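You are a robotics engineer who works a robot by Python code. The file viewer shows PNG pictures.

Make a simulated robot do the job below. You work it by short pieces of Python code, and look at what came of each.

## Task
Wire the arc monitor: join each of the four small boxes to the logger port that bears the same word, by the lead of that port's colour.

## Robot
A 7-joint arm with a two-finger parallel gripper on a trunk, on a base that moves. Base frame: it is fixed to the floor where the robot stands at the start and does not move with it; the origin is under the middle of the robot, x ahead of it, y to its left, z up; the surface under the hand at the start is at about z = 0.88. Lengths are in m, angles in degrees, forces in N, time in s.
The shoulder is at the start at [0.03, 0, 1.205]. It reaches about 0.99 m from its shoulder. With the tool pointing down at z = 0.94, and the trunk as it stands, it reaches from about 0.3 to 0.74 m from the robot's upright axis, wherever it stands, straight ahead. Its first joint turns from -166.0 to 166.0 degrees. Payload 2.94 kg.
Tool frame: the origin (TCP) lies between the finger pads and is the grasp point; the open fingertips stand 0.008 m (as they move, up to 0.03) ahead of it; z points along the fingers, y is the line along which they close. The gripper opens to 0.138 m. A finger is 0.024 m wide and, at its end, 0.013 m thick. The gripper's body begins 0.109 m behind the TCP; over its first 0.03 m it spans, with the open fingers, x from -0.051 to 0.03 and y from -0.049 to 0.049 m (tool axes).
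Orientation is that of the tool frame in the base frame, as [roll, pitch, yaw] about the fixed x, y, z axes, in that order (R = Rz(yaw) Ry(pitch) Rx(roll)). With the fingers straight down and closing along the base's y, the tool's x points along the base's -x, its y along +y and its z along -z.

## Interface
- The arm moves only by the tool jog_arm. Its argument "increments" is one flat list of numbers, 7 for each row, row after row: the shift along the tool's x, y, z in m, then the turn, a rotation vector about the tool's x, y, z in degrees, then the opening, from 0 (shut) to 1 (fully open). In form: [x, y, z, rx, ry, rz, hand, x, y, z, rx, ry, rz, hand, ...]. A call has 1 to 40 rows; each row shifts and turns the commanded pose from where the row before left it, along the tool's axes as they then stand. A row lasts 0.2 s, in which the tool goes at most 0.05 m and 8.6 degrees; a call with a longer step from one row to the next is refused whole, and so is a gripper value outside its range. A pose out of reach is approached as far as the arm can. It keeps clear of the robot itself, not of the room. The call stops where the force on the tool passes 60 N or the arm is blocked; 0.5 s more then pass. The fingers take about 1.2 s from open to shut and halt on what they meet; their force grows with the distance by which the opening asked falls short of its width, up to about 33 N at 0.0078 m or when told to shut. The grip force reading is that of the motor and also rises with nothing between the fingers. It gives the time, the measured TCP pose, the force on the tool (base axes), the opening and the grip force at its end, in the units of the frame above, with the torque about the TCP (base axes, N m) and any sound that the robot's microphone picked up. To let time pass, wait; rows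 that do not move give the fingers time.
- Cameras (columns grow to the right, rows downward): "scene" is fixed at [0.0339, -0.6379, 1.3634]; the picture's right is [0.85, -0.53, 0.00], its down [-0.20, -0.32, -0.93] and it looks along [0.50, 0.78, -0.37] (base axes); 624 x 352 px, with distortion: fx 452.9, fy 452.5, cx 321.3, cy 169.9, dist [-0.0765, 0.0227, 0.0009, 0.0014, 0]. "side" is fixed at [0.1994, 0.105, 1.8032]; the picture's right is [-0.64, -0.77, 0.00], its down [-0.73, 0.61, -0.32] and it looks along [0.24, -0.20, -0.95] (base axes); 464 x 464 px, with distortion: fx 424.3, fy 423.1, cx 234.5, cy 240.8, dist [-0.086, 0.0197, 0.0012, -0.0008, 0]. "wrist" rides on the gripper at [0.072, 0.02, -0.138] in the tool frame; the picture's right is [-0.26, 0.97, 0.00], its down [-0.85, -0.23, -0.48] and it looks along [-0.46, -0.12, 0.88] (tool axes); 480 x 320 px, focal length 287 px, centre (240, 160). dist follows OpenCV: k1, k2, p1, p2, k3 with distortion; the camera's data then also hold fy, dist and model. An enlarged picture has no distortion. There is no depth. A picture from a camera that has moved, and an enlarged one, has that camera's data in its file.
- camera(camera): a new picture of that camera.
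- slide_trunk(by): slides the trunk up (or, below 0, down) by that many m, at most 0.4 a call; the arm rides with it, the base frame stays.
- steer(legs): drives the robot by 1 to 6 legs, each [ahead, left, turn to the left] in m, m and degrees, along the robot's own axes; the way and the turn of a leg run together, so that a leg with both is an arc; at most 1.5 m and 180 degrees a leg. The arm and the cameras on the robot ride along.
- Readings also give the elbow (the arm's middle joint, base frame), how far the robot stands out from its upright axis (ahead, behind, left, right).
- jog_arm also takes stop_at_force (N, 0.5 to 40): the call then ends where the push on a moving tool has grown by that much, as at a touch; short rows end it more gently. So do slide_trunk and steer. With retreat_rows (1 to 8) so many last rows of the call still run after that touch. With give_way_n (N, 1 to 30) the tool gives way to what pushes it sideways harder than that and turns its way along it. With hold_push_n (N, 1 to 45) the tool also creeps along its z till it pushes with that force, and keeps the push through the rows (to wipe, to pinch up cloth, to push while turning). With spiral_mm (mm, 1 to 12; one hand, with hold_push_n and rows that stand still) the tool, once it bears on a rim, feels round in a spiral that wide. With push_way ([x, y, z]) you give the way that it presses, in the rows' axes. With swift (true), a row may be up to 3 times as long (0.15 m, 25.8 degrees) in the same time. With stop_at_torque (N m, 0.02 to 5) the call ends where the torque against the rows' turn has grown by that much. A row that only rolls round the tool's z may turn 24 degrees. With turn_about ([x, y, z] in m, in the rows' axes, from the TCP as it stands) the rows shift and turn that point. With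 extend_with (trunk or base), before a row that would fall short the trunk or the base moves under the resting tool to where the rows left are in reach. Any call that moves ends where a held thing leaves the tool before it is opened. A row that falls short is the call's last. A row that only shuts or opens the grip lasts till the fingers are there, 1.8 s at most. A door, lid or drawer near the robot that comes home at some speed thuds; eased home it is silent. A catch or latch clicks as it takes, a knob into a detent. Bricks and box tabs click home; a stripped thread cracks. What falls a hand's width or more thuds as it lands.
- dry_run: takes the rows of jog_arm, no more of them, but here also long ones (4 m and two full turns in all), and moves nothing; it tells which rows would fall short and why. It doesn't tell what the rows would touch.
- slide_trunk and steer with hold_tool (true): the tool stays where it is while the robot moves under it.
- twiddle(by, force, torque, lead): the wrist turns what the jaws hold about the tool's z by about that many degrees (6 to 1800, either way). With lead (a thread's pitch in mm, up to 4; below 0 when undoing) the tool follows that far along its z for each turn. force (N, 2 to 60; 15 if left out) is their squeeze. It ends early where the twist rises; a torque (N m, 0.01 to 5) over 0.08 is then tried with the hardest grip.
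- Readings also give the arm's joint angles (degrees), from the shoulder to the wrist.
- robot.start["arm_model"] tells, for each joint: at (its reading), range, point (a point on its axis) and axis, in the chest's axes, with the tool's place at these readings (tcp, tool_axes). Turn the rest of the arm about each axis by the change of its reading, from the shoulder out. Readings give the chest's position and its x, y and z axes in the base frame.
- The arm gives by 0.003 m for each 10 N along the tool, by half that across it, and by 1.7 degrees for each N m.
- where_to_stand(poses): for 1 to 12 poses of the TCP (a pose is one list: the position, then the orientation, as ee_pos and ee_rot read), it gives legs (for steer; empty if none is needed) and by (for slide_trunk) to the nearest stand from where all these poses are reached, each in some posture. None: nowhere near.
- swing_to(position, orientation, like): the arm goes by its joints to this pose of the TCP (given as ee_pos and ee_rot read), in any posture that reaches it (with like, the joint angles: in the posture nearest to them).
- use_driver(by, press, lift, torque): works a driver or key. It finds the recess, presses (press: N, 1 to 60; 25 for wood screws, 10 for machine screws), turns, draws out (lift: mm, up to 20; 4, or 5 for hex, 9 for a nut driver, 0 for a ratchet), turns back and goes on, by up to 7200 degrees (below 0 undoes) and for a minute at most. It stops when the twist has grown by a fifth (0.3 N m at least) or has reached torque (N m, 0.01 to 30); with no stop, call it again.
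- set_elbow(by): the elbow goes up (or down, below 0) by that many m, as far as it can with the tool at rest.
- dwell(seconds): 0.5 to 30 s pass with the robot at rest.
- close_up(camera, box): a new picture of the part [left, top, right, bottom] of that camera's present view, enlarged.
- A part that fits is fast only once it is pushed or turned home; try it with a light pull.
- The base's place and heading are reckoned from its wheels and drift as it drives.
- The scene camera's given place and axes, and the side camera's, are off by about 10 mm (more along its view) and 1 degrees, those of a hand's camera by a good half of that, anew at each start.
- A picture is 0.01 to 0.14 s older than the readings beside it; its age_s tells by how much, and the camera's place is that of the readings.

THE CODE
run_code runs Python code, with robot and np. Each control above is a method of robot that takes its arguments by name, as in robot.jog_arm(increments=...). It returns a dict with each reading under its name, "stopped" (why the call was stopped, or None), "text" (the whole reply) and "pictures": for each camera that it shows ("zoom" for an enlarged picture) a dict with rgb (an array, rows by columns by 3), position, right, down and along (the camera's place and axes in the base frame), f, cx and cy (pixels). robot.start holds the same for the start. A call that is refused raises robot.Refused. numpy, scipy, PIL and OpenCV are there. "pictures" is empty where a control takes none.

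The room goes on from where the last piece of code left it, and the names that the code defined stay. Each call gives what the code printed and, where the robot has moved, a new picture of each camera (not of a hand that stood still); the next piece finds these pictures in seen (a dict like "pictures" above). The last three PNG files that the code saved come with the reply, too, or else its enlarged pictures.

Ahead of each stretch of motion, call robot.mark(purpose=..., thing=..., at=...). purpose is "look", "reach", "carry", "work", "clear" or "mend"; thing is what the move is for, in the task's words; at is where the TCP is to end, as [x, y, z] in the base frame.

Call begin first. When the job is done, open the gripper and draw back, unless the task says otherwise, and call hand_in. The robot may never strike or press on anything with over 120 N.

Request:
begin()

```text
The code runs in /workdir/runs/start0.
t: 0.0
ee_pos: [0.4053, -0.1507, 1.2743]
ee_rot: [-180.0, 0.0, 179.9]
contact_force: [0.0, 0.4, -0.3]
torque: [0.04, 0.01, 0.02]
gripper_width: 0.1378
finger_force: 0.1
joint angles: [17.4, 3.0, -4.6, 95.3, 0.2, 81.7, -22.0]
elbow: [0.0788, -0.0177, 1.5608]
trunk travel left (down, up): [-0.425, 0.029]
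robot x, y, heading: [0.0016, -0.0006, 0.3]
stands out: [0.457, 0.283, 0.283, 0.283]
chest position: [0.0011, 0.0008, 1.2051]
chest axes: [[1.0, 0.0, 0.0], [0.0, 1.0, 0.0], [0.0, 0.0, 1.0]]
at 0 s; pictures: scene, wrist, side
```

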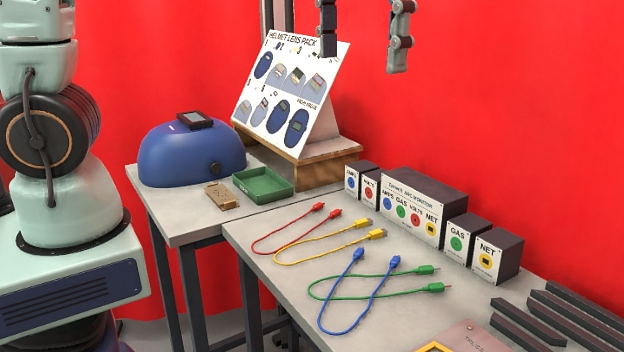

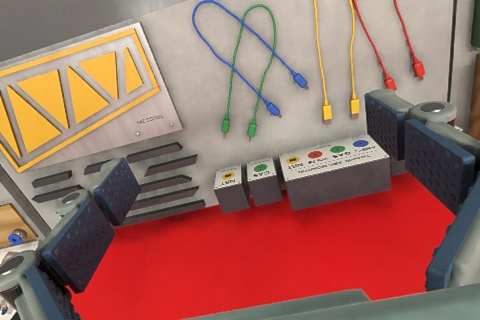

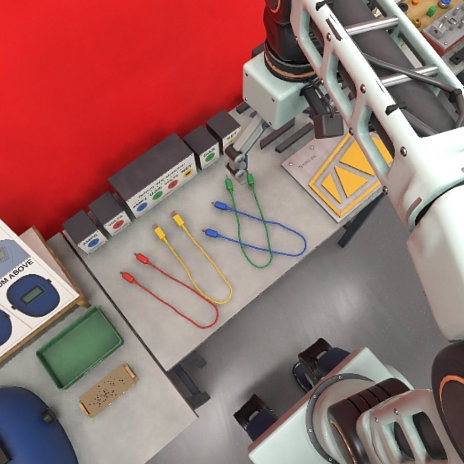

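```python
import numpy as np, cv2
from PIL import Image
print(robot.start.keys())
for k,v in robot.start['pictures'].items():
    print(k,{a:(b if a!='rgb' else b.shape) for a,b in v.items()})
print(robot.start['arm_model'])
r=robot.close_up(camera='scene',box=[335,150,535,290])
Image.fromarray(r['pictures']['zoom']['rgb']).save('a.png')
print({a:(b if a!='rgb' else b.shape) for a,b in r['pictures']['zoom'].items()})
r=robot.close_up(camera='scene',box=[240,190,470,345])
Image.fromarray(r['pictures']['zoom']['rgb']).save('b.png')
r=robot.close_up(camera='side',box=[55,100,320,340])
Image.fromarray(r['pictures']['zoom']['rgb']).save('c.png')
```

```text
dict_keys(['stopped', 'text', 't', 'ee_pos', 'ee_rot', 'contact_force', 'torque', 'gripper_width', 'finger_force', 'joint angles', 'elbow', 'trunk travel left (down, up)', 'robot x, y, heading', 'stands out', 'chest position', 'chest axes', 'pictures', 'arm_model'])
scene {'position': array([ 0.0339, -0.6379,  1.3634]), 'right': array([ 0.8455, -0.5339,  0.    ]), 'down': array([-0.1994, -0.3157, -0.9277]), 'along': array([ 0.4953,  0.7844, -0.3734]), 'f': 452.9, 'cx': 321.3, 'cy': 169.9, 'fy': 452.5, 'dist': array([-0.0765,  0.0227,  0.0009,  0.0014,  0.    ]), 'model': 'radial', 'age_s': 0.081, 'rgb': (352, 624, 3)}
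wrist {'position': array([ 0.3333, -0.1301,  1.4108]), 'right': array([ 2.624e-01,  9.650e-01, -2.000e-04]), 'down': array([ 0.8496, -0.2309,  0.4742]), 'along': array([ 0.4576, -0.1246, -0.8804]), 'f': 287.2, 'cx': 240.0, 'cy': 160.0, 'age_s': 0.079, 'rgb': (320, 480, 3)}
side {'position': array([0.1994, 0.105 , 1.8032]), 'right': array([-0.639 , -0.7692,  0.    ]), 'down': array([-0.73  ,  0.6063, -0.3155]), 'along': array([ 0.2427, -0.2016, -0.9489]), 'f': 424.3, 'cx': 234.5, 'cy': 240.8, 'fy': 423.1, 'dist': array([-0.086 ,  0.0197,  0.0012, -0.0008,  0.    ]), 'model': 'radial', 'age_s': 0.074, 'rgb': (464, 464, 3)}
{'at': [17.37, 3.02, -4.57, 95.26, 0.24, 81.73, -21.98], 'range': [[-164.0, 164.0], [-84.0, 118.0], [-147.0, 147.0], [2.0, 147.0], [-164.0, 164.0], [-115.0, 115.0], [-172.0, 172.0]], 'point': [[0.03, 0.0, -0.14], [0.03, 0.0, 0.0], [0.0354, -0.0017, 0.1078], [0.0798, -0.0184, 0.3577], [0.1872, -0.0616, 0.3754], [0.4056, -0.1497, 0.3412], [0.4056, -0.1497, 0.2712]], 'axis': [[0.0, 0.0, -1.0], [0.2986, 0.9544, 0.0], [0.0503, -0.0157, 0.9986], [0.3736, 0.9276, -0.0042], [0.9177, -0.3703, -0.1438], [0.3742, 0.9274, -0.0001], [-0.0001, 0.0, -1.0]], 'slides': [False, False, False, False, False, False, False], 'tcp': [0.4056, -0.1497, 0.0692], 'tool_axes': [[-1.0, -0.0001, 0.0001], [-0.0001, 1.0, 0.0], [-0.0001, 0.0, -1.0]]}
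{'position': array([ 0.0339, -0.6379,  1.3634]), 'right': array([ 0.8455, -0.5339,  0.    ]), 'down': array([-0.1994, -0.3157, -0.9277]), 'along': array([ 0.4953,  0.7844, -0.3734]), 'f': 1110.7, 'cx': 28.2, 'cy': 49.7, 'age_s': 0.081, 'rgb': (350, 624, 3)}
at 0 s; pictures: a.png, b.png, c.png
```

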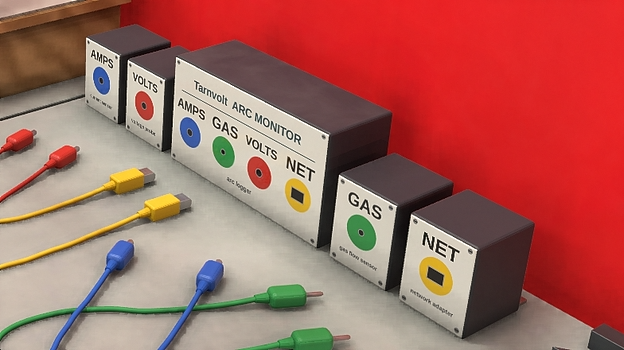

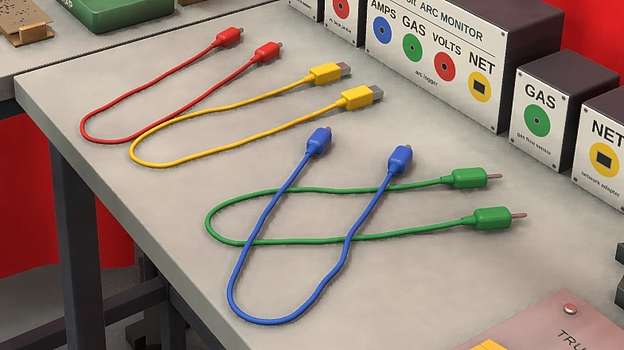

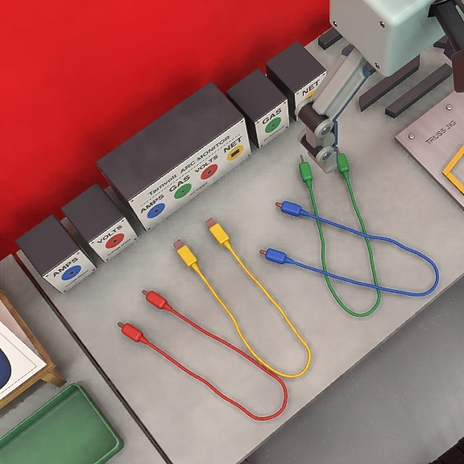

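```python
def zoom(cam,box,name=None,scale=1):
    r=robot.close_up(camera=cam,box=box)
    p=r['pictures']['zoom']
    if name:
        im=Image.fromarray(p['rgb'])
        if scale!=1: im=im.resize((int(im.width*scale),int(im.height*scale)),Image.LANCZOS)
        im.save(name)
    return p
Z={}
Z['s1']=zoom('scene',[338,155,442,245],'a.png',2)
Z['s2']=zoom('scene',[420,200,524,290],'b.png',2)
Z['s3']=zoom('scene',[345,235,460,300],'c.png',2)
for k in Z: print(k,{a:(b if a!='rgb' else b.shape) for a,b in Z[k].items()})
```

```text
s1 {'position': array([ 0.0339, -0.6379,  1.3634]), 'right': array([ 0.8455, -0.5339,  0.    ]), 'down': array([-0.1994, -0.3157, -0.9277]), 'along': array([ 0.4953,  0.7844, -0.3734]), 'f': 1751.1, 'cx': 44.8, 'cy': 57.8, 'age_s': 0.081, 'rgb': (350, 624, 3)}
s2 {'position': array([ 0.0339, -0.6379,  1.3634]), 'right': array([ 0.8455, -0.5339,  0.    ]), 'down': array([-0.1994, -0.3157, -0.9277]), 'along': array([ 0.4953,  0.7844, -0.3734]), 'f': 1721.3, 'cx': -267.9, 'cy': -114.7, 'age_s': 0.081, 'rgb': (350, 624, 3)}
s3 {'position': array([ 0.0339, -0.6379,  1.3634]), 'right': array([ 0.8455, -0.5339,  0.    ]), 'down': array([-0.1994, -0.3157, -0.9277]), 'along': array([ 0.4953,  0.7844, -0.3734]), 'f': 2387.6, 'cx': -120.1, 'cy': -343.9, 'age_s': 0.081, 'rgb': (350, 624, 3)}
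at 0 s; pictures: a.png, b.png, c.png
```

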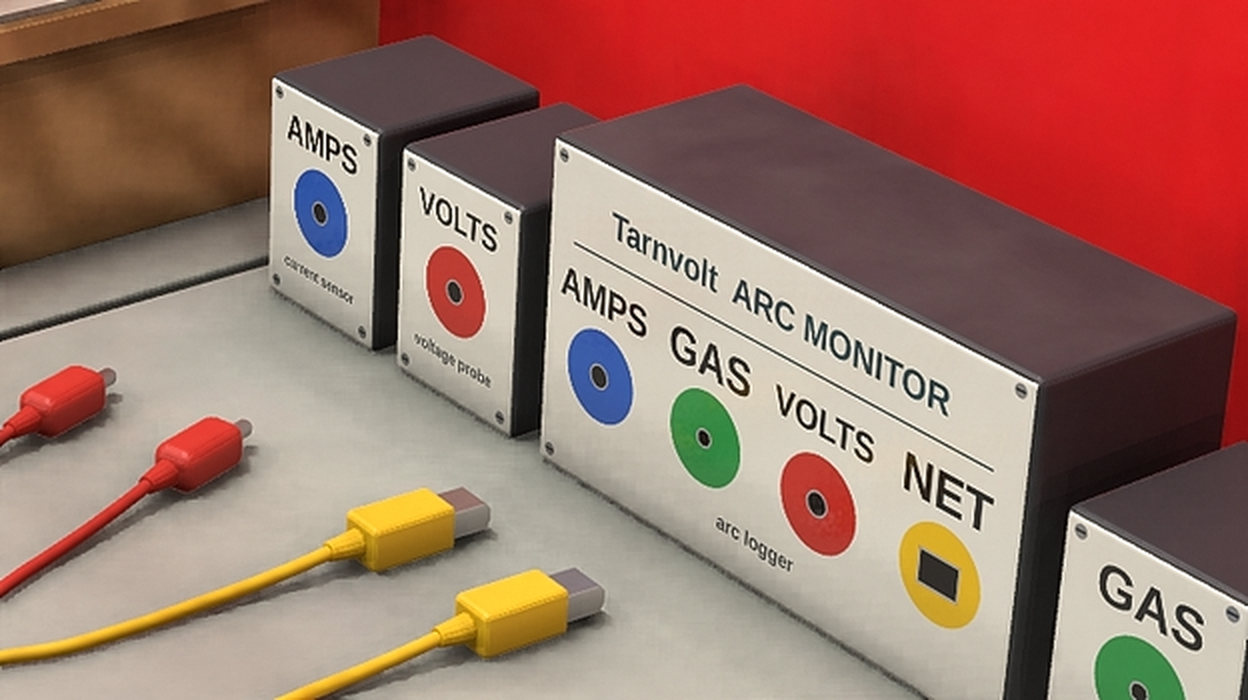

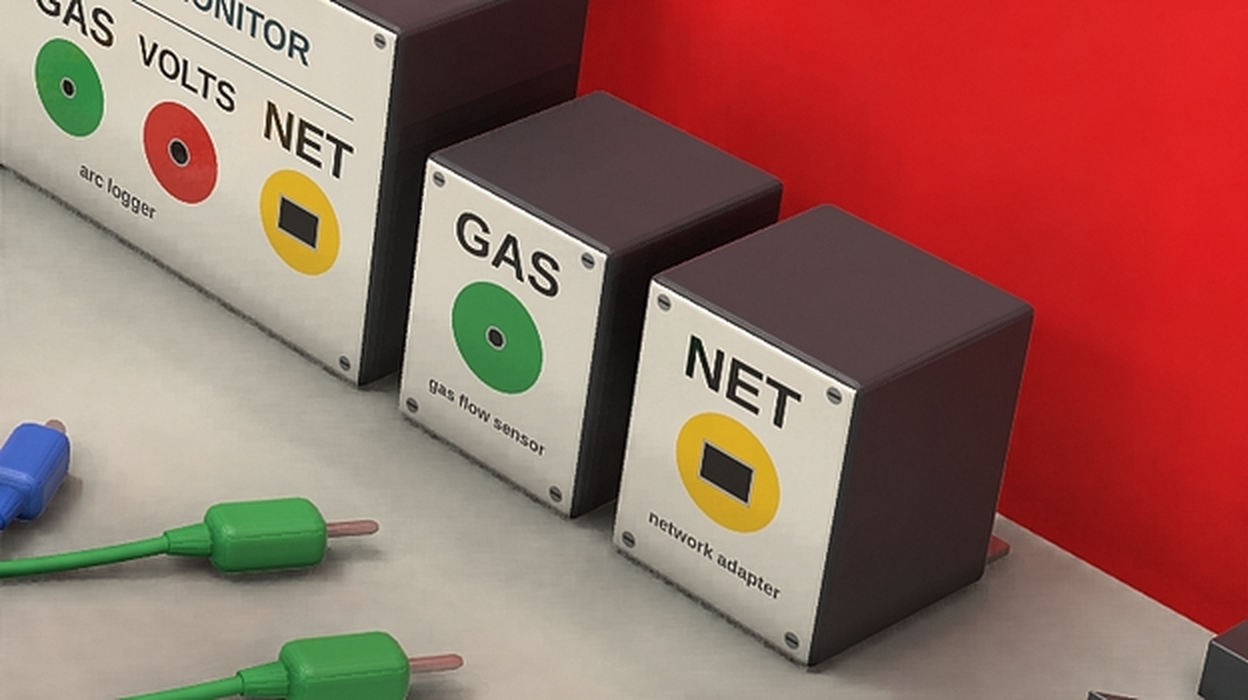

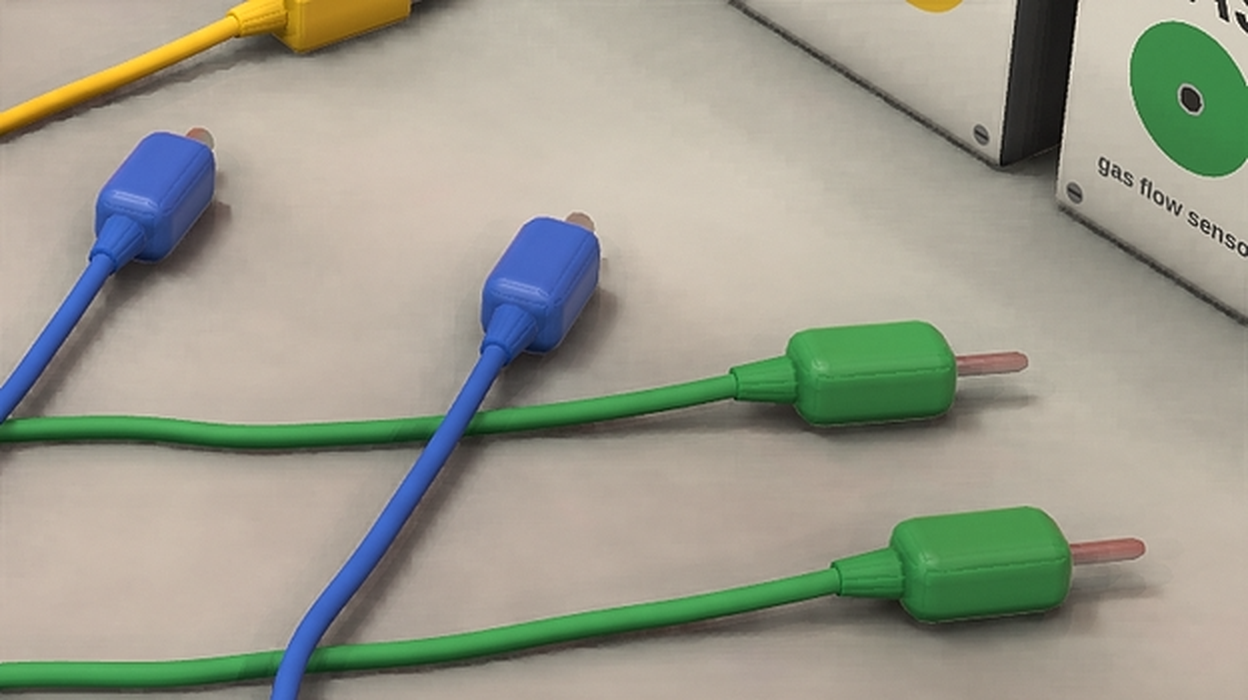

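```python
Z['d1']=zoom('side',[58,170,150,262],'a.png',2)
Z['d2']=zoom('side',[125,125,225,225],'b.png',2)
Z['d3']=zoom('side',[110,200,200,290],'c.png',2)
for k in ['d1','d2','d3']: print(k,{a:(b if a!='rgb' else b.shape) for a,b in Z[k].items()})
```

```text
d1 {'position': array([0.1994, 0.105 , 1.8032]), 'right': array([-0.639 , -0.7692,  0.    ]), 'down': array([-0.73  ,  0.6063, -0.3155]), 'along': array([ 0.2427, -0.2016, -0.9489]), 'f': 2080.2, 'cx': 879.4, 'cy': 356.4, 'age_s': 0.074, 'rgb': (464, 464, 3)}
d2 {'position': array([0.1994, 0.105 , 1.8032]), 'right': array([-0.639 , -0.7692,  0.    ]), 'down': array([-0.73  ,  0.6063, -0.3155]), 'along': array([ 0.2427, -0.2016, -0.9489]), 'f': 1934.5, 'cx': 506.2, 'cy': 536.2, 'age_s': 0.074, 'rgb': (464, 464, 3)}
d3 {'position': array([0.1994, 0.105 , 1.8032]), 'right': array([-0.639 , -0.7692,  0.    ]), 'down': array([-0.73  ,  0.6063, -0.3155]), 'along': array([ 0.2427, -0.2016, -0.9489]), 'f': 2163.7, 'cx': 639.8, 'cy': 210.6, 'age_s': 0.074, 'rgb': (464, 464, 3)}
at 0 s; pictures: a.png, b.png, c.png
```

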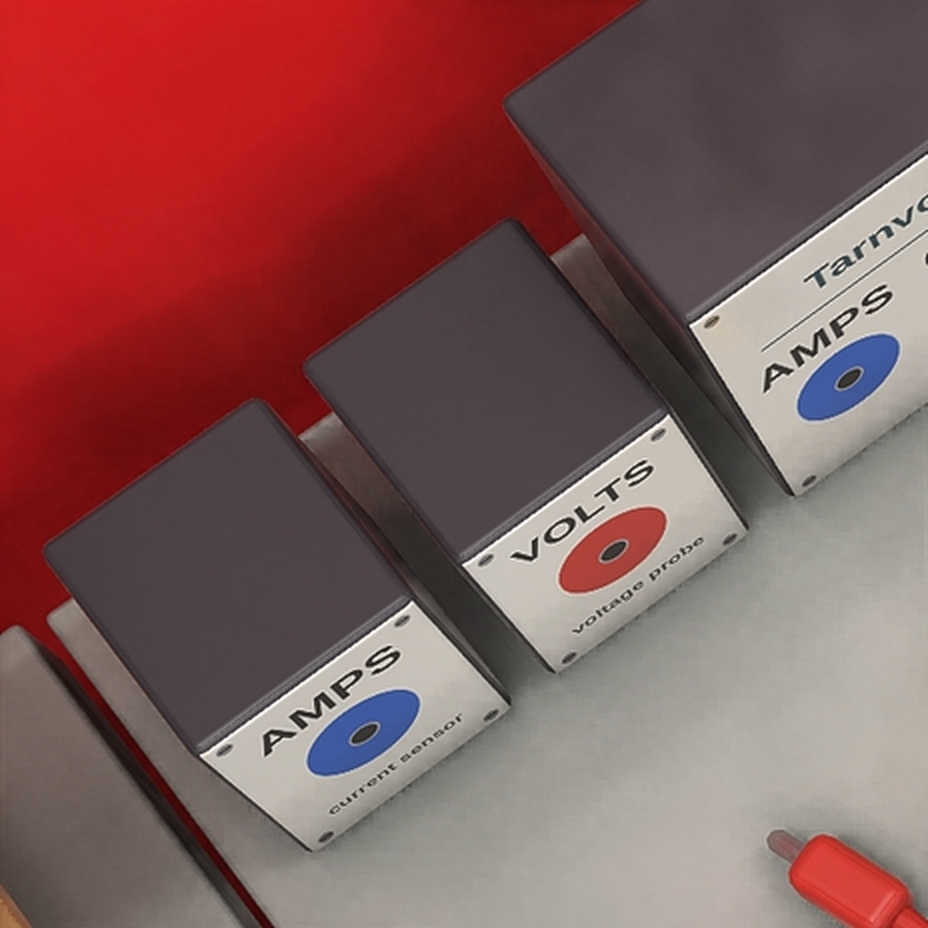

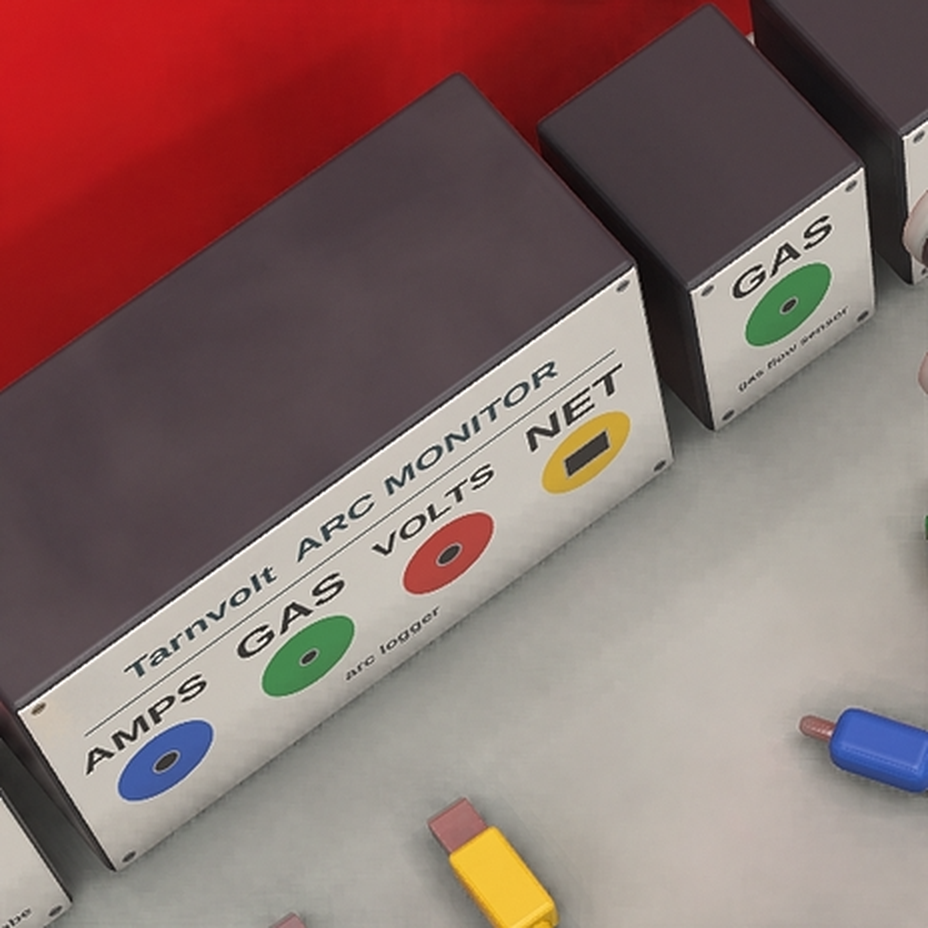

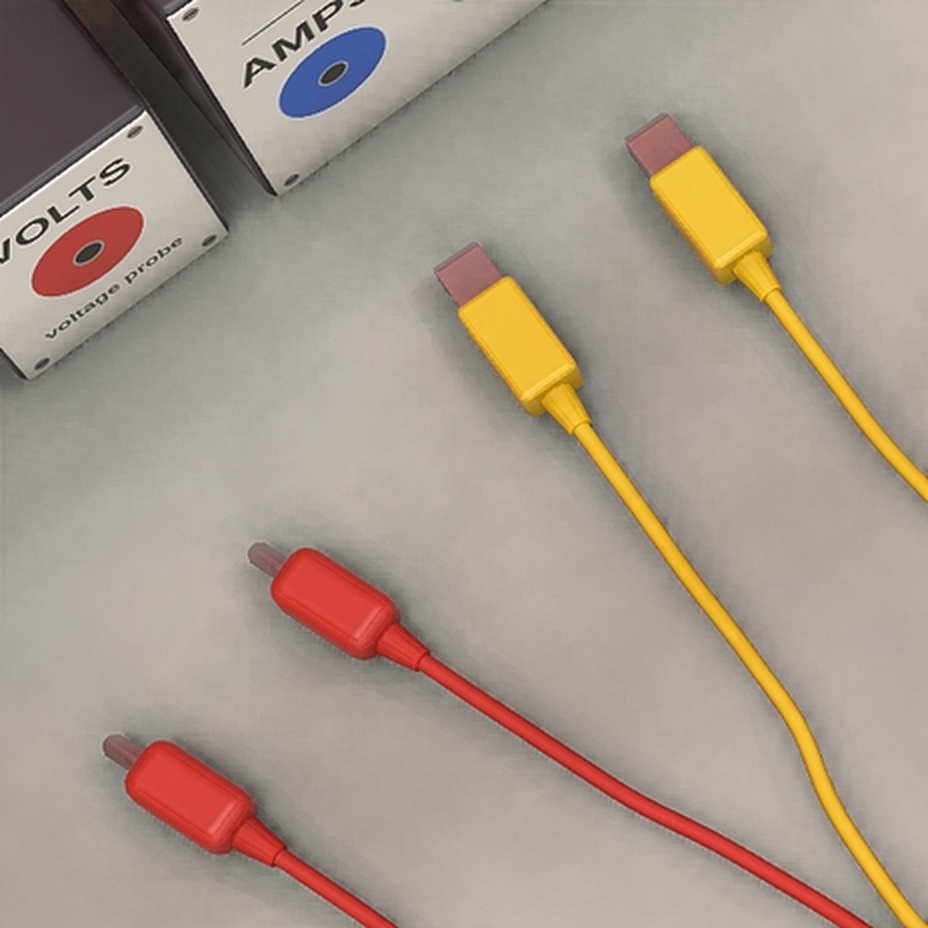

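```python
Z['d4']=zoom('side',[190,165,280,255],'a.png',2)
Z['w1']=zoom('wrist',[205,125,395,215],'b.png',2.5)
Z['w2']=zoom('wrist',[205,50,435,150],'c.png',2.5)
for k in ['d4','w1','w2']: print(k,{a:(b if a!='rgb' else b.shape) for a,b in Z[k].items()})
```

```text
d4 {'position': array([0.1994, 0.105 , 1.8032]), 'right': array([-0.639 , -0.7692,  0.    ]), 'down': array([-0.73  ,  0.6063, -0.3155]), 'along': array([ 0.2427, -0.2016, -0.9489]), 'f': 2172.3, 'cx': 229.2, 'cy': 390.9, 'age_s': 0.074, 'rgb': (464, 464, 3)}
w1 {'position': array([ 0.3333, -0.1301,  1.4108]), 'right': array([ 2.624e-01,  9.650e-01, -2.000e-04]), 'down': array([ 0.8496, -0.2309,  0.4742]), 'along': array([ 0.4576, -0.1246, -0.8804]), 'f': 725.7, 'cx': 88.4, 'cy': 134.7, 'age_s': 0.079, 'rgb': (320, 480, 3)}
w2 {'position': array([ 0.3333, -0.1301,  1.4108]), 'right': array([ 2.624e-01,  9.650e-01, -2.000e-04]), 'down': array([ 0.8496, -0.2309,  0.4742]), 'along': array([ 0.4576, -0.1246, -0.8804]), 'f': 599.5, 'cx': 73.0, 'cy': 285.2, 'age_s': 0.079, 'rgb': (320, 480, 3)}
at 0 s; pictures: a.png, b.png, c.png
```

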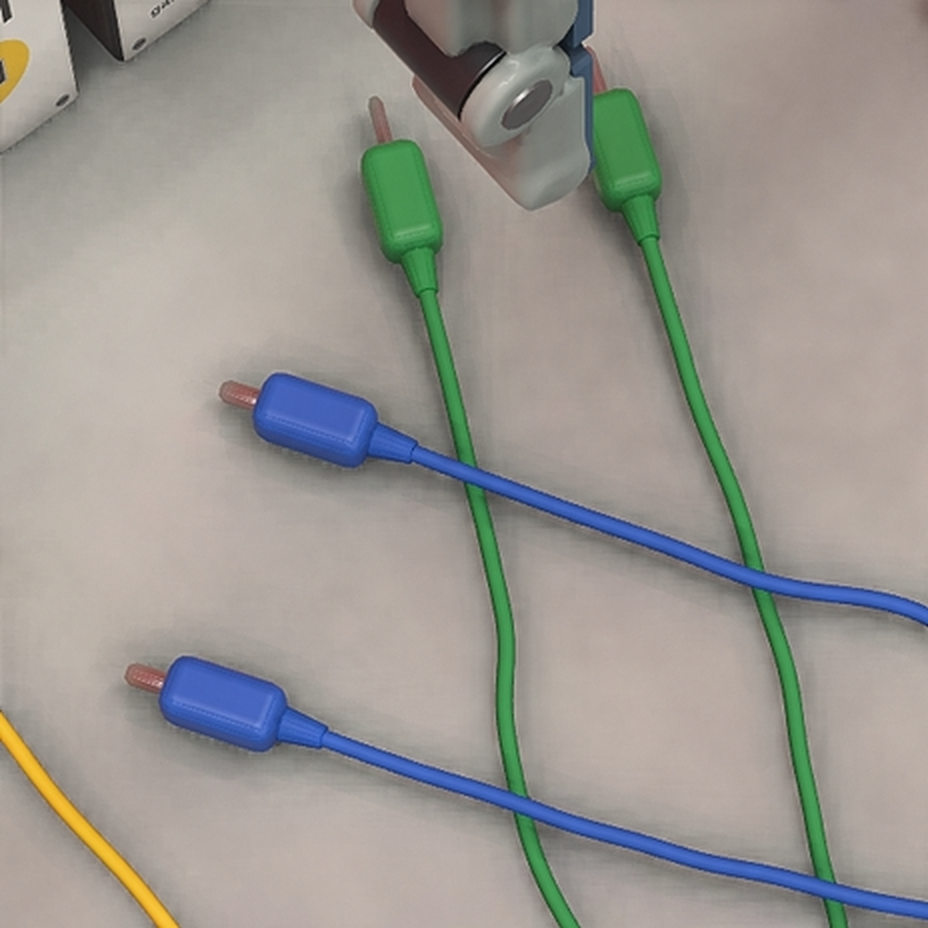

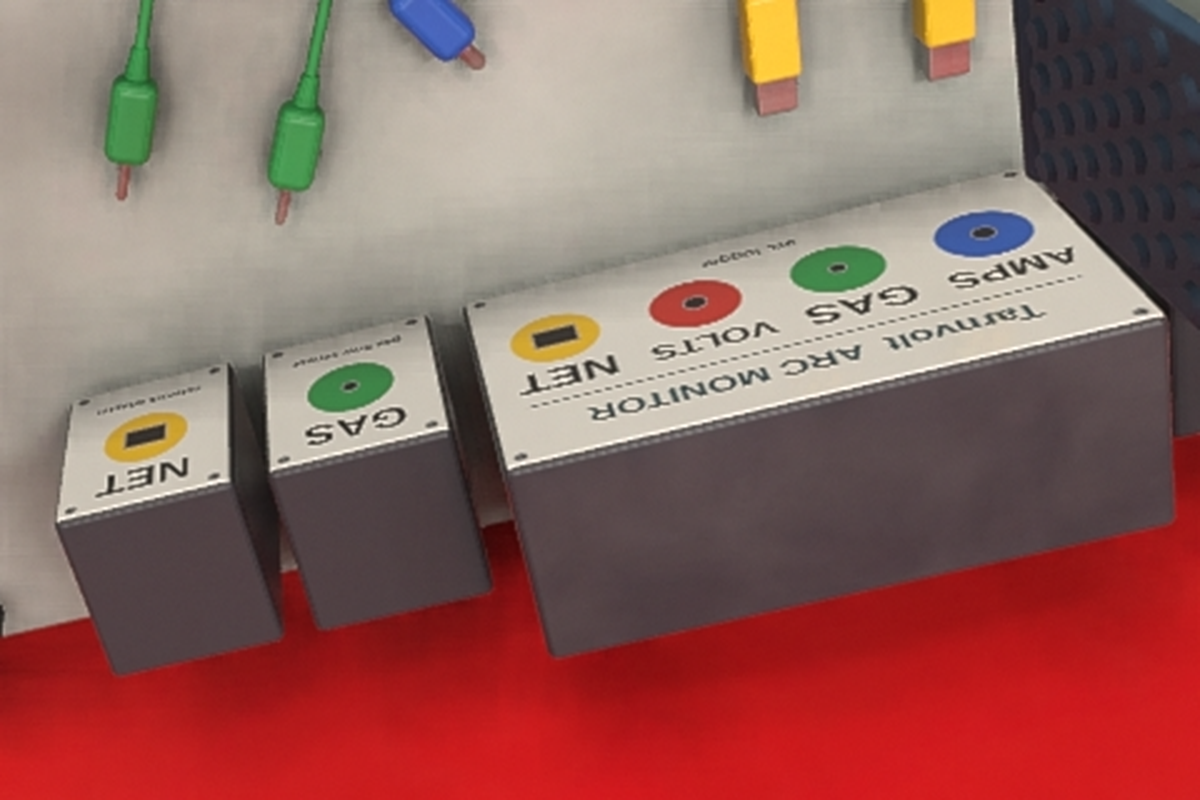

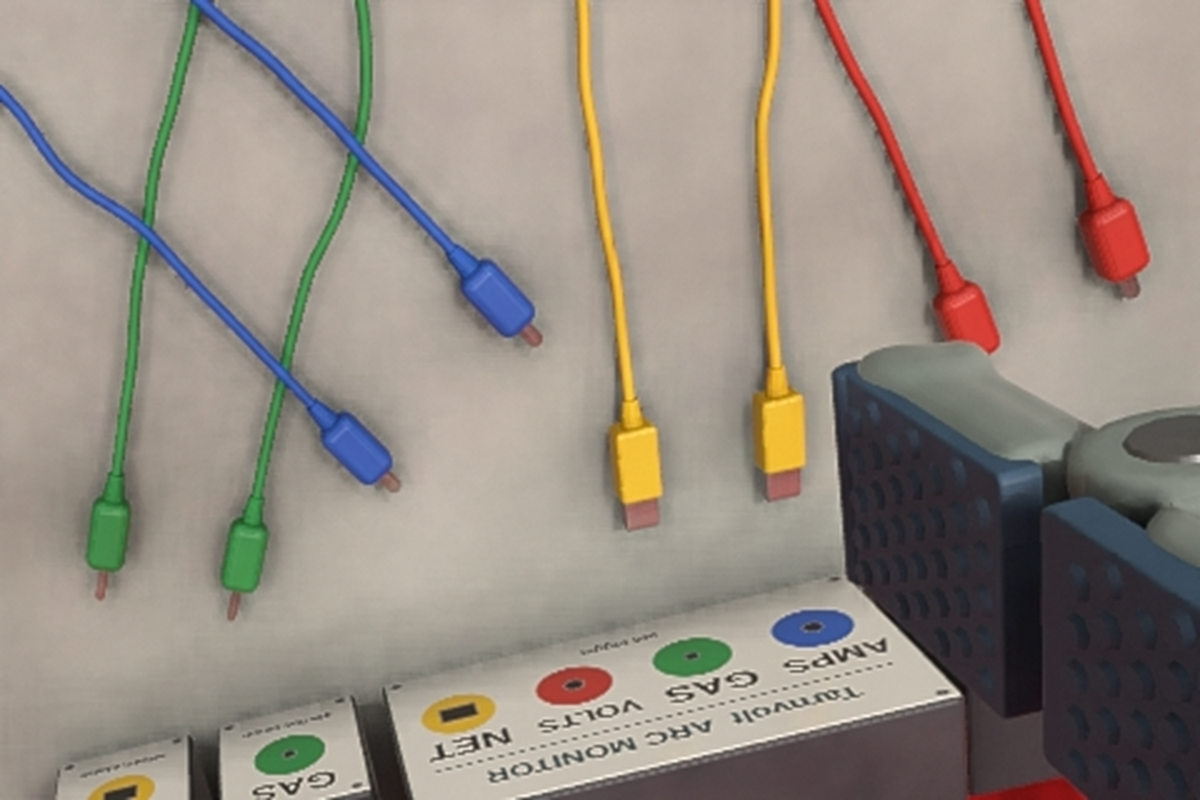

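```python
from scipy.spatial.transform import Rotation as Rot
from scipy.optimize import least_squares
def ray(p,u,v):
    d=p['right']*(u-p['cx'])/p['f']+p['down']*(v-p['cy'])/p['f']+p['along']
    return d/np.linalg.norm(d)
def tri(lst):
    A=np.zeros((3,3));b=np.zeros(3)
    for p,u,v in lst:
        d=ray(p,u,v);M=np.eye(3)-np.outer(d,d);A+=M;b+=M@p['position']
    X=np.linalg.solve(A,b)
    res=[np.linalg.norm(np.cross(X-p['position'],ray(p,u,v))) for p,u,v in lst]
    return X,res
OBS=[]
def add(name,key,u,v,s=2,sig=0.6):
    OBS.append((name,key,u/s,v/s,sig))
for n,uv in dict(bA=(320,212.5),bV=(455,291),LA=(599,376),LG=(704,438),LV=(817,503),LN=(938,575),
   sL_tl=(564,155),sL_bl=(549,449),sL_tr=(1021,390),sA_tl=(279,91),sA_tr=(367,139),sA_bl=(276,280),sA_br=(362,331),
   sV_tl=(411,164),sV_tr=(509,217),sV_bl=(405,359),sV_br=(500,417)).items(): add(n,'s1',*uv)
for n,uv in dict(LG=(68,88),LV=(179,151),LN=(298,223),bG=(495,338),bN=(726,472),sL_tr=(380,41),sL_br=(344,363),
   sG_tl=(439,179),sG_tr=(588,260),sG_bl=(412,405),sG_br=(556,494),sN_tl=(664,302),sN_tr=(834,396),sN_bl=(628,539),sN_br=(792,640)).items(): add(n,'s2',*uv)
for n,uv in dict(bA=(364,733),bV=(613,551),LA=(848,377),sA_tl=(224,750),sA_tr=(402,621),sA_bl=(325,836),sA_br=(491,715),
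   sV_tl=(486,560),sV_tr=(658,435),sV_bl=(569,658),sV_br=(729,539),sL_tl=(711,322),sL_bl=(809,481)).items(): add(n,'d1',*uv)
for n,uv in dict(LA=(166,762),LG=(308,657),LV=(449,554),LN=(586,453),bG=(789,305),sL_tl=(39,708),sL_bl=(128,856),sL_tr=(623,286),sL_br=(659,465),
   sG_tl=(707,290),sG_tr=(851,186),sG_bl=(728,415),sG_br=(862,317),sN_tl=(919,136)).items(): add(n,'d2',*uv)
for n,uv in dict(LA=(984,233),LG=(838,268),LV=(695,303),LN=(555,337),bG=(350,386),bN=(145,437),sL_bl=(1010,175),sL_tl=(1140,311),sL_tr=(520,457),sL_br=(479,305),
   sG_bl=(411,322),sG_br=(277,355),sG_tl=(432,425),sG_tr=(283,460),sN_bl=(214,371),sN_br=(84,403),sN_tl=(214,476),sN_tr=(70,511)).items(): add(n,'w1',*uv,s=2.5)
# plugs: tip and boot end
for n,uv in dict(G1t=(1028,361),G1b=(735,384),G2t=(1144,547),G2b=(836,578),B1b=(103,260),B2b=(494,352)).items(): add(n,'s3',*uv,sig=1.5)
for n,uv in dict(G1t=(375,97),G1b=(427,291),G2b=(649,240),B2t=(221,390),B2b=(414,452),B1t=(126,674),B1b=(324,738)).items(): add(n,'d4',*uv,sig=1.5)
for n,uv in dict(R1t=(106,741),R1b=(281,855),R2t=(250,549),R2b=(425,662),Y1b=(580,428),Y2b=(771,296)).items(): add(n,'d3',*uv,sig=1.5)
for n,uv in dict(G1t=(232,619),G1b=(256,497),G2t=(101,599),G2b=(116,475),B2t=(398,490),B2b=(311,403),B1t=(540,344),B1b=(452,249),Y2b=(630,401),Y1b=(776,368),R2b=(946,263),R1b=(1095,176),R1t=(1133,297)).items(): add(n,'w2',*uv,s=2.5,sig=1.0)
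for n,uv in dict(R1t=(116,374),R2t=(251,426),R2b=(145,485),Y1b=(329,552),Y2b=(438,637)).items(): add(n,'s1',*uv,sig=1.5)
names=sorted(set(o[0] for o in OBS))
for n in names:
    l=[(Z[k],u,v) for m,k,u,v,s in OBS if m==n]
    if len(l)>1:
        X,res=tri(l);print(n,X.round(4),(np.array(res)*1000).round(1))
```

```text
B1b [ 0.4568 -0.0714  0.9019] [4.4 1.1 3.8]
B1t [ 0.4949 -0.0466  0.8992] [1.9 1.9]
B2b [ 0.4958 -0.1289  0.902 ] [4.3 0.5 4.5]
B2t [ 0.5329 -0.1043  0.9028] [2.3 2.3]
G1b [ 0.5248 -0.1562  0.9008] [4.3 0.5 4.8]
G1t [ 0.57   -0.1775  0.9008] [4.9 1.1 5.9]
G2b [ 0.5029 -0.2029  0.9004] [3.9 0.7 4.3]
G2t [ 0.5495 -0.2221  0.8989] [5. 5.]
LA [0.615  0.0266 0.9317] [5.3 1.4 1.2 6.5]
LG [ 0.6154 -0.0176  0.9326] [3.9 3.8 2.1 7.3]
LN [ 0.6162 -0.1035  0.9318] [3.7 3.6 1.  7. ]
LV [ 0.6156 -0.0607  0.9327] [3.9 3.9 1.6 7.2]
R1b [0.4902 0.1388 0.8943] [2.9 2.9]
R1t [0.5346 0.1499 0.9021] [3.1 6.  5.8]
R2b [0.5052 0.088  0.9023] [2.2 4.6 4.8]
R2t [0.5535 0.1031 0.9018] [3.1 3.1]
Y1b [0.5266 0.0305 0.9017] [2.1 4.8 4.9]
Y2b [ 0.5246 -0.0201  0.9015] [1.6 4.3 4.7]
bA [0.6169 0.158  0.9341] [2.8 2.8]
bG [ 0.6157 -0.1674  0.9309] [4.6 1.4 6. ]
bN [ 0.6165 -0.2333  0.9295] [5.1 5.1]
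bV [0.6174 0.0914 0.9335] [2.8 2.8]
sA_bl [0.617  0.1805 0.9027] [2.8 2.8]
sA_br [0.6169 0.1352 0.903 ] [3. 3.]
sA_tl [0.617  0.181  0.9664] [2.7 2.7]
sA_tr [0.6173 0.1358 0.966 ] [2.7 2.7]
sG_bl [ 0.6154 -0.1451  0.9004] [5.  1.1 5.9]
sG_br [ 0.616  -0.1899  0.8997] [5.  0.9 5.9]
sG_tl [ 0.6163 -0.1448  0.9628] [4.6 1.4 5.9]
sG_tr [ 0.6166 -0.1899  0.9626] [4.6 1.4 6. ]
sL_bl [0.6149 0.046  0.9005] [5.4 1.2 1.5 6.5]
sL_br [ 0.6152 -0.1225  0.9006] [5.  1.3 5.9]
sL_tl [0.6158 0.0464 0.9903] [5.1 1.6 1.5 7. ]
sL_tr [ 0.617  -0.123   0.9908] [3.5 3.5 1.  7.1]
sN_bl [ 0.616  -0.211   0.8992] [5.3 5.3]
sN_br [ 0.617  -0.2556  0.8981] [5.3 5.3]
sN_tl [ 0.6168 -0.2114  0.9624] [4.5 1.8 6.2]
sN_tr [ 0.6175 -0.2557  0.9607] [5.1 5.1]
sV_bl [0.6172 0.1137 0.9023] [2.9 2.9]
sV_br [0.6176 0.0686 0.9021] [2.8 2.8]
sV_tl [0.6175 0.1142 0.9656] [2.6 2.6]
sV_tr [0.618  0.069  0.9652] [2.6 2.6]
at 0 s; pictures: none, as the robot has not moved
```

```python
def kind(p):
    if np.allclose(p['position'],[0.0339,-0.6379,1.3634],atol=1e-3): return 'scene'
    if np.allclose(p['position'],[0.1994,0.105,1.8032],atol=1e-3): return 'side'
    return 'wrist'
CAL={k:np.zeros(6) for k in ['scene','side','wrist']}
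def campose(p,cal=None):
    c=(cal or CAL)[kind(p)]
    R=np.array([p['right'],p['down'],p['along']]).T
    U,_,Vt=np.linalg.svd(R);R=U@Vt
    return p['position']+R@c[:3], R@Rot.from_rotvec(c[3:]).as_matrix()
def proj(p,X,cal=None):
    t,R=campose(p,cal);q=(np.asarray(X)-t)@R
    x=q[...,0]/q[...,2];y=q[...,1]/q[...,2]
    if 'dist' in p:
        k1,k2,p1,p2,k3=p['dist'];r2=x*x+y*y;a=1+k1*r2+k2*r2*r2+k3*r2**3
        x,y=x*a+2*p1*x*y+p2*(r2+2*x*x),y*a+p1*(r2+2*y*y)+2*p2*x*y
    return np.stack([p['cx']+p['f']*x,p['cy']+p.get('fy',p['f'])*y],-1)
def cray(p,u,v):
    t,R=campose(p);d=R@np.array([(u-p['cx'])/p['f'],(v-p['cy'])/p['f'],1]);return t,d/np.linalg.norm(d)
def onz(p,u,v,z):
    t,d=cray(p,u,v);return t+d*(z-t[2])/d[2]
def onx(p,u,v,x):
    t,d=cray(p,u,v);return t+d*(x-t[0])/d[0]
def ctri(lst):
    A=np.zeros((3,3));b=np.zeros(3)
    for p,u,v in lst:
        t,d=cray(p,u,v);M=np.eye(3)-np.outer(d,d);A+=M;b+=M@t
    X=np.linalg.solve(A,b)
    return X,[round(1000*np.linalg.norm(np.cross(X-cray(p,u,v)[0],cray(p,u,v)[1])),2) for p,u,v in lst]
PTS={}
KNOWN={}  # name -> (xyz, sigma)
EXTRA=[]
def bundle(verbose=True):
    global CAL,PTS
    names=[n for n in sorted(set(o[0] for o in OBS)) if n in KNOWN or len(set((kind(Z[o[1]]),tuple(Z[o[1]]['position'])) for o in OBS if o[0]==n))>1]
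    X0=[KNOWN[n][0] if n in KNOWN else ctri([(Z[k],u,v) for m,k,u,v,s in OBS if m==n])[0] for n in names]
    idx={n:i for i,n in enumerate(names)}
    obs=[o for o in OBS if o[0] in idx]
    keys=sorted(set(o[1] for o in obs))
    grp={k:[o for o in obs if o[1]==k] for k in keys}
    pri=np.r_[[.006,.006,.01],[np.radians(.6)]*3,[.006,.006,.01],[np.radians(.6)]*3,[.0035,.0035,.005],[np.radians(.35)]*3]
    def f(x,split=False):
        cal=dict(scene=x[:6],side=x[6:12],wrist=x[12:18]);P=x[18:].reshape(-1,3)
        r=[x[:18]/pri];rr={}
        for k in keys:
            g=grp[k]
            e=proj(Z[k],P[[idx[o[0]] for o in g]],cal)-np.array([o[2:4] for o in g])
            rr[k]=e
            r.append((e/np.array([o[4] for o in g])[:,None]).ravel())
        for n,(X,s) in KNOWN.items():
            if n in idx: r.append((P[idx[n]]-X)/s)
        for e in EXTRA: r.append(np.atleast_1d(e({n:P[i] for n,i in idx.items()})))
        return rr if split else np.concatenate(r)
    s=least_squares(f,np.r_[CAL['scene'],CAL['side'],CAL['wrist'],np.ravel(X0)],loss='soft_l1',f_scale=2,x_scale='jac')
    x=s.x;CAL=dict(scene=x[:6],side=x[6:12],wrist=x[12:18]);PTS={n:x[18+3*i:21+3*i] for n,i in idx.items()}
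    cov=np.linalg.inv(s.jac.T@s.jac);sd=np.sqrt(np.diag(cov))
    if verbose:
        for k in CAL: print(k,(CAL[k][:3]*1000).round(1),np.degrees(CAL[k][3:]).round(2))
        print({k:round(float(np.sqrt((e**2).mean())),2) for k,e in f(x,True).items()})
        print('sd LG',(sd[18+3*idx['LG']:21+3*idx['LG']]*1000).round(1))
    return f(x,True),grp
def level(P):
    r=[]
    for a,b in [('sL_bl','sL_br'),('sL_tl','sL_tr'),('sA_bl','sN_br'),('sA_tl','sN_tr'),('bA','bN'),('LA','LN')]:
        r.append((P[a][2]-P[b][2])/0.0005)
    for a,b in [('sL_bl','sL_tl'),('sL_br','sL_tr'),('sA_bl','sA_tl'),('sG_bl','sG_tl'),('sN_br','sN_tr'),('sV_br','sV_tr')]:
        r+=list((P[a][:2]-P[b][:2])/0.0005)
    return np.array(r)
EXTRA=[level]
bundle()
for n in PTS: print(n,PTS[n].round(4))
def topview(p,z=0.895,x0=0.25,x1=0.75,y0=-0.35,y1=0.3,res=0.0006):
    xs=np.arange(x1,x0,-res);ys=np.arange(y1,y0,-res)
    G=np.stack([*np.meshgrid(xs,ys,indexing='ij'),np.full((len(xs),len(ys)),z)],-1)
    uv=proj(p,G).astype(np.float32)-0.5
    im=cv2.remap(p['rgb'],uv[...,0],uv[...,1],cv2.INTER_CUBIC)
    for x in np.arange(np.ceil(x0*20)/20,x1,0.05):
        r=int((x1-x)/res);cv2.line(im,(0,r),(12,r),(0,0,0),1);cv2.putText(im,'%.2f'%x,(14,r+4),0,0.4,(0,0,0))
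    for y in np.arange(np.ceil(y0*20)/20,y1,0.05):
        c=int((y1-y)/res);cv2.line(im,(c,im.shape[0]-12),(c,im.shape[0]),(255,255,255),1);cv2.putText(im,'%.2f'%y,(c-15,im.shape[0]-16),0,0.4,(255,255,255))
    return im
p=zoom('side',[60,100,330,370])
Image.fromarray(topview(p)).save('a.png')
```

```text
scene [ 0.3 -0.7 -4.9] [-0.89 -0.19  0.3 ]
side [2.3 2.9 5.9] [-0.05 -0.41 -0.11]
wrist [0.9 1.1 0. ] [-0.25 -0.03  0.17]
{'d1': 0.18, 'd2': 0.2, 'd3': 0.37, 'd4': 0.29, 's1': 0.24, 's2': 0.14, 's3': 0.23, 'w1': 0.14, 'w2': 0.35}
sd LG [5.5 4.1 7.5]
B1b [ 0.4616 -0.068   0.8829]
B1t [ 0.5023 -0.0437  0.8812]
B2b [ 0.5016 -0.1269  0.883 ]
B2t [ 0.5427 -0.1031  0.8811]
G1b [ 0.5313 -0.1548  0.8818]
G1t [ 0.5778 -0.1768  0.8817]
G2b [ 0.5087 -0.2025  0.8819]
G2t [ 0.5564 -0.2229  0.8813]
LA [0.6231 0.0316 0.9128]
LG [ 0.6235 -0.0123  0.9125]
LN [ 0.624  -0.1003  0.9126]
LV [ 0.6236 -0.0564  0.913 ]
R1b [0.495  0.144  0.8846]
R1t [0.5414 0.1589 0.8815]
R2b [0.5111 0.0951 0.8823]
R2t [0.5573 0.1094 0.8811]
Y1b [0.5333 0.0364 0.8815]
Y2b [ 0.5311 -0.0155  0.8817]
bA [0.6222 0.1654 0.9129]
bG [ 0.6243 -0.1664  0.9127]
bN [ 0.6249 -0.2343  0.9129]
bV [0.6226 0.0976 0.9129]
sA_bl [0.6224 0.1885 0.8805]
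sA_br [0.6223 0.1424 0.8812]
sA_tl [0.6223 0.1885 0.9459]
sA_tr [0.6224 0.1425 0.9461]
sG_bl [ 0.6245 -0.1434  0.8807]
sG_br [ 0.6249 -0.1893  0.8805]
sG_tl [ 0.6247 -0.1433  0.9457]
sG_tr [ 0.6249 -0.1893  0.9459]
sL_bl [0.6232 0.0516 0.8806]
sL_br [ 0.6243 -0.1203  0.8807]
sL_tl [0.6233 0.0516 0.9737]
sL_tr [ 0.6244 -0.1203  0.9738]
sN_bl [ 0.6249 -0.2113  0.8808]
sN_br [ 0.6255 -0.2573  0.8807]
sN_tl [ 0.625  -0.2114  0.9458]
sN_tr [ 0.6254 -0.2574  0.9457]
sV_bl [0.6226 0.1205 0.8807]
sV_br [0.6231 0.0746 0.8808]
sV_tl [0.6226 0.1205 0.9459]
sV_tr [0.6231 0.0746 0.9458]
at 0 s; pictures: a.png
```

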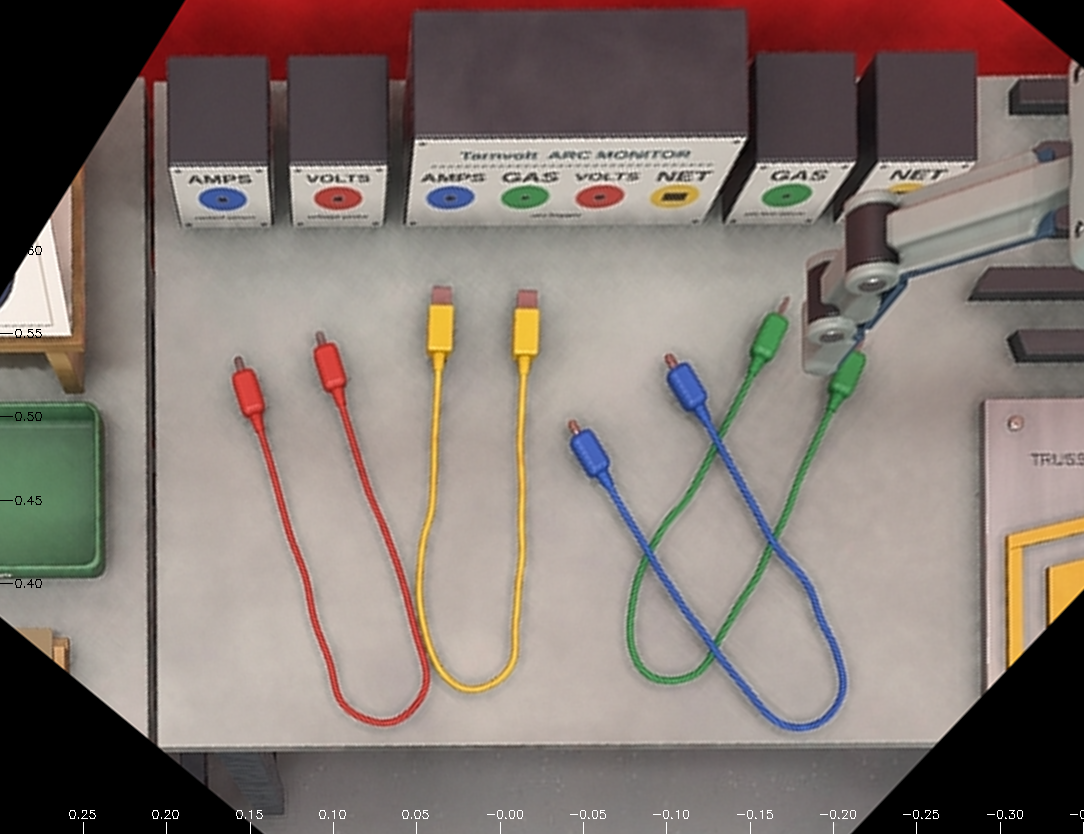

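```python
Z['g1']=zoom('scene',[300,0,430,85],'a.png',2)
Z['g2']=zoom('side',[215,45,345,195],'b.png',2)
Image.fromarray(robot.camera(camera='wrist')['pictures']['wrist']['rgb']).resize((1200,800),Image.LANCZOS).save('c.png')
```

```text
at 0 s; pictures: a.png, b.png, c.png
```

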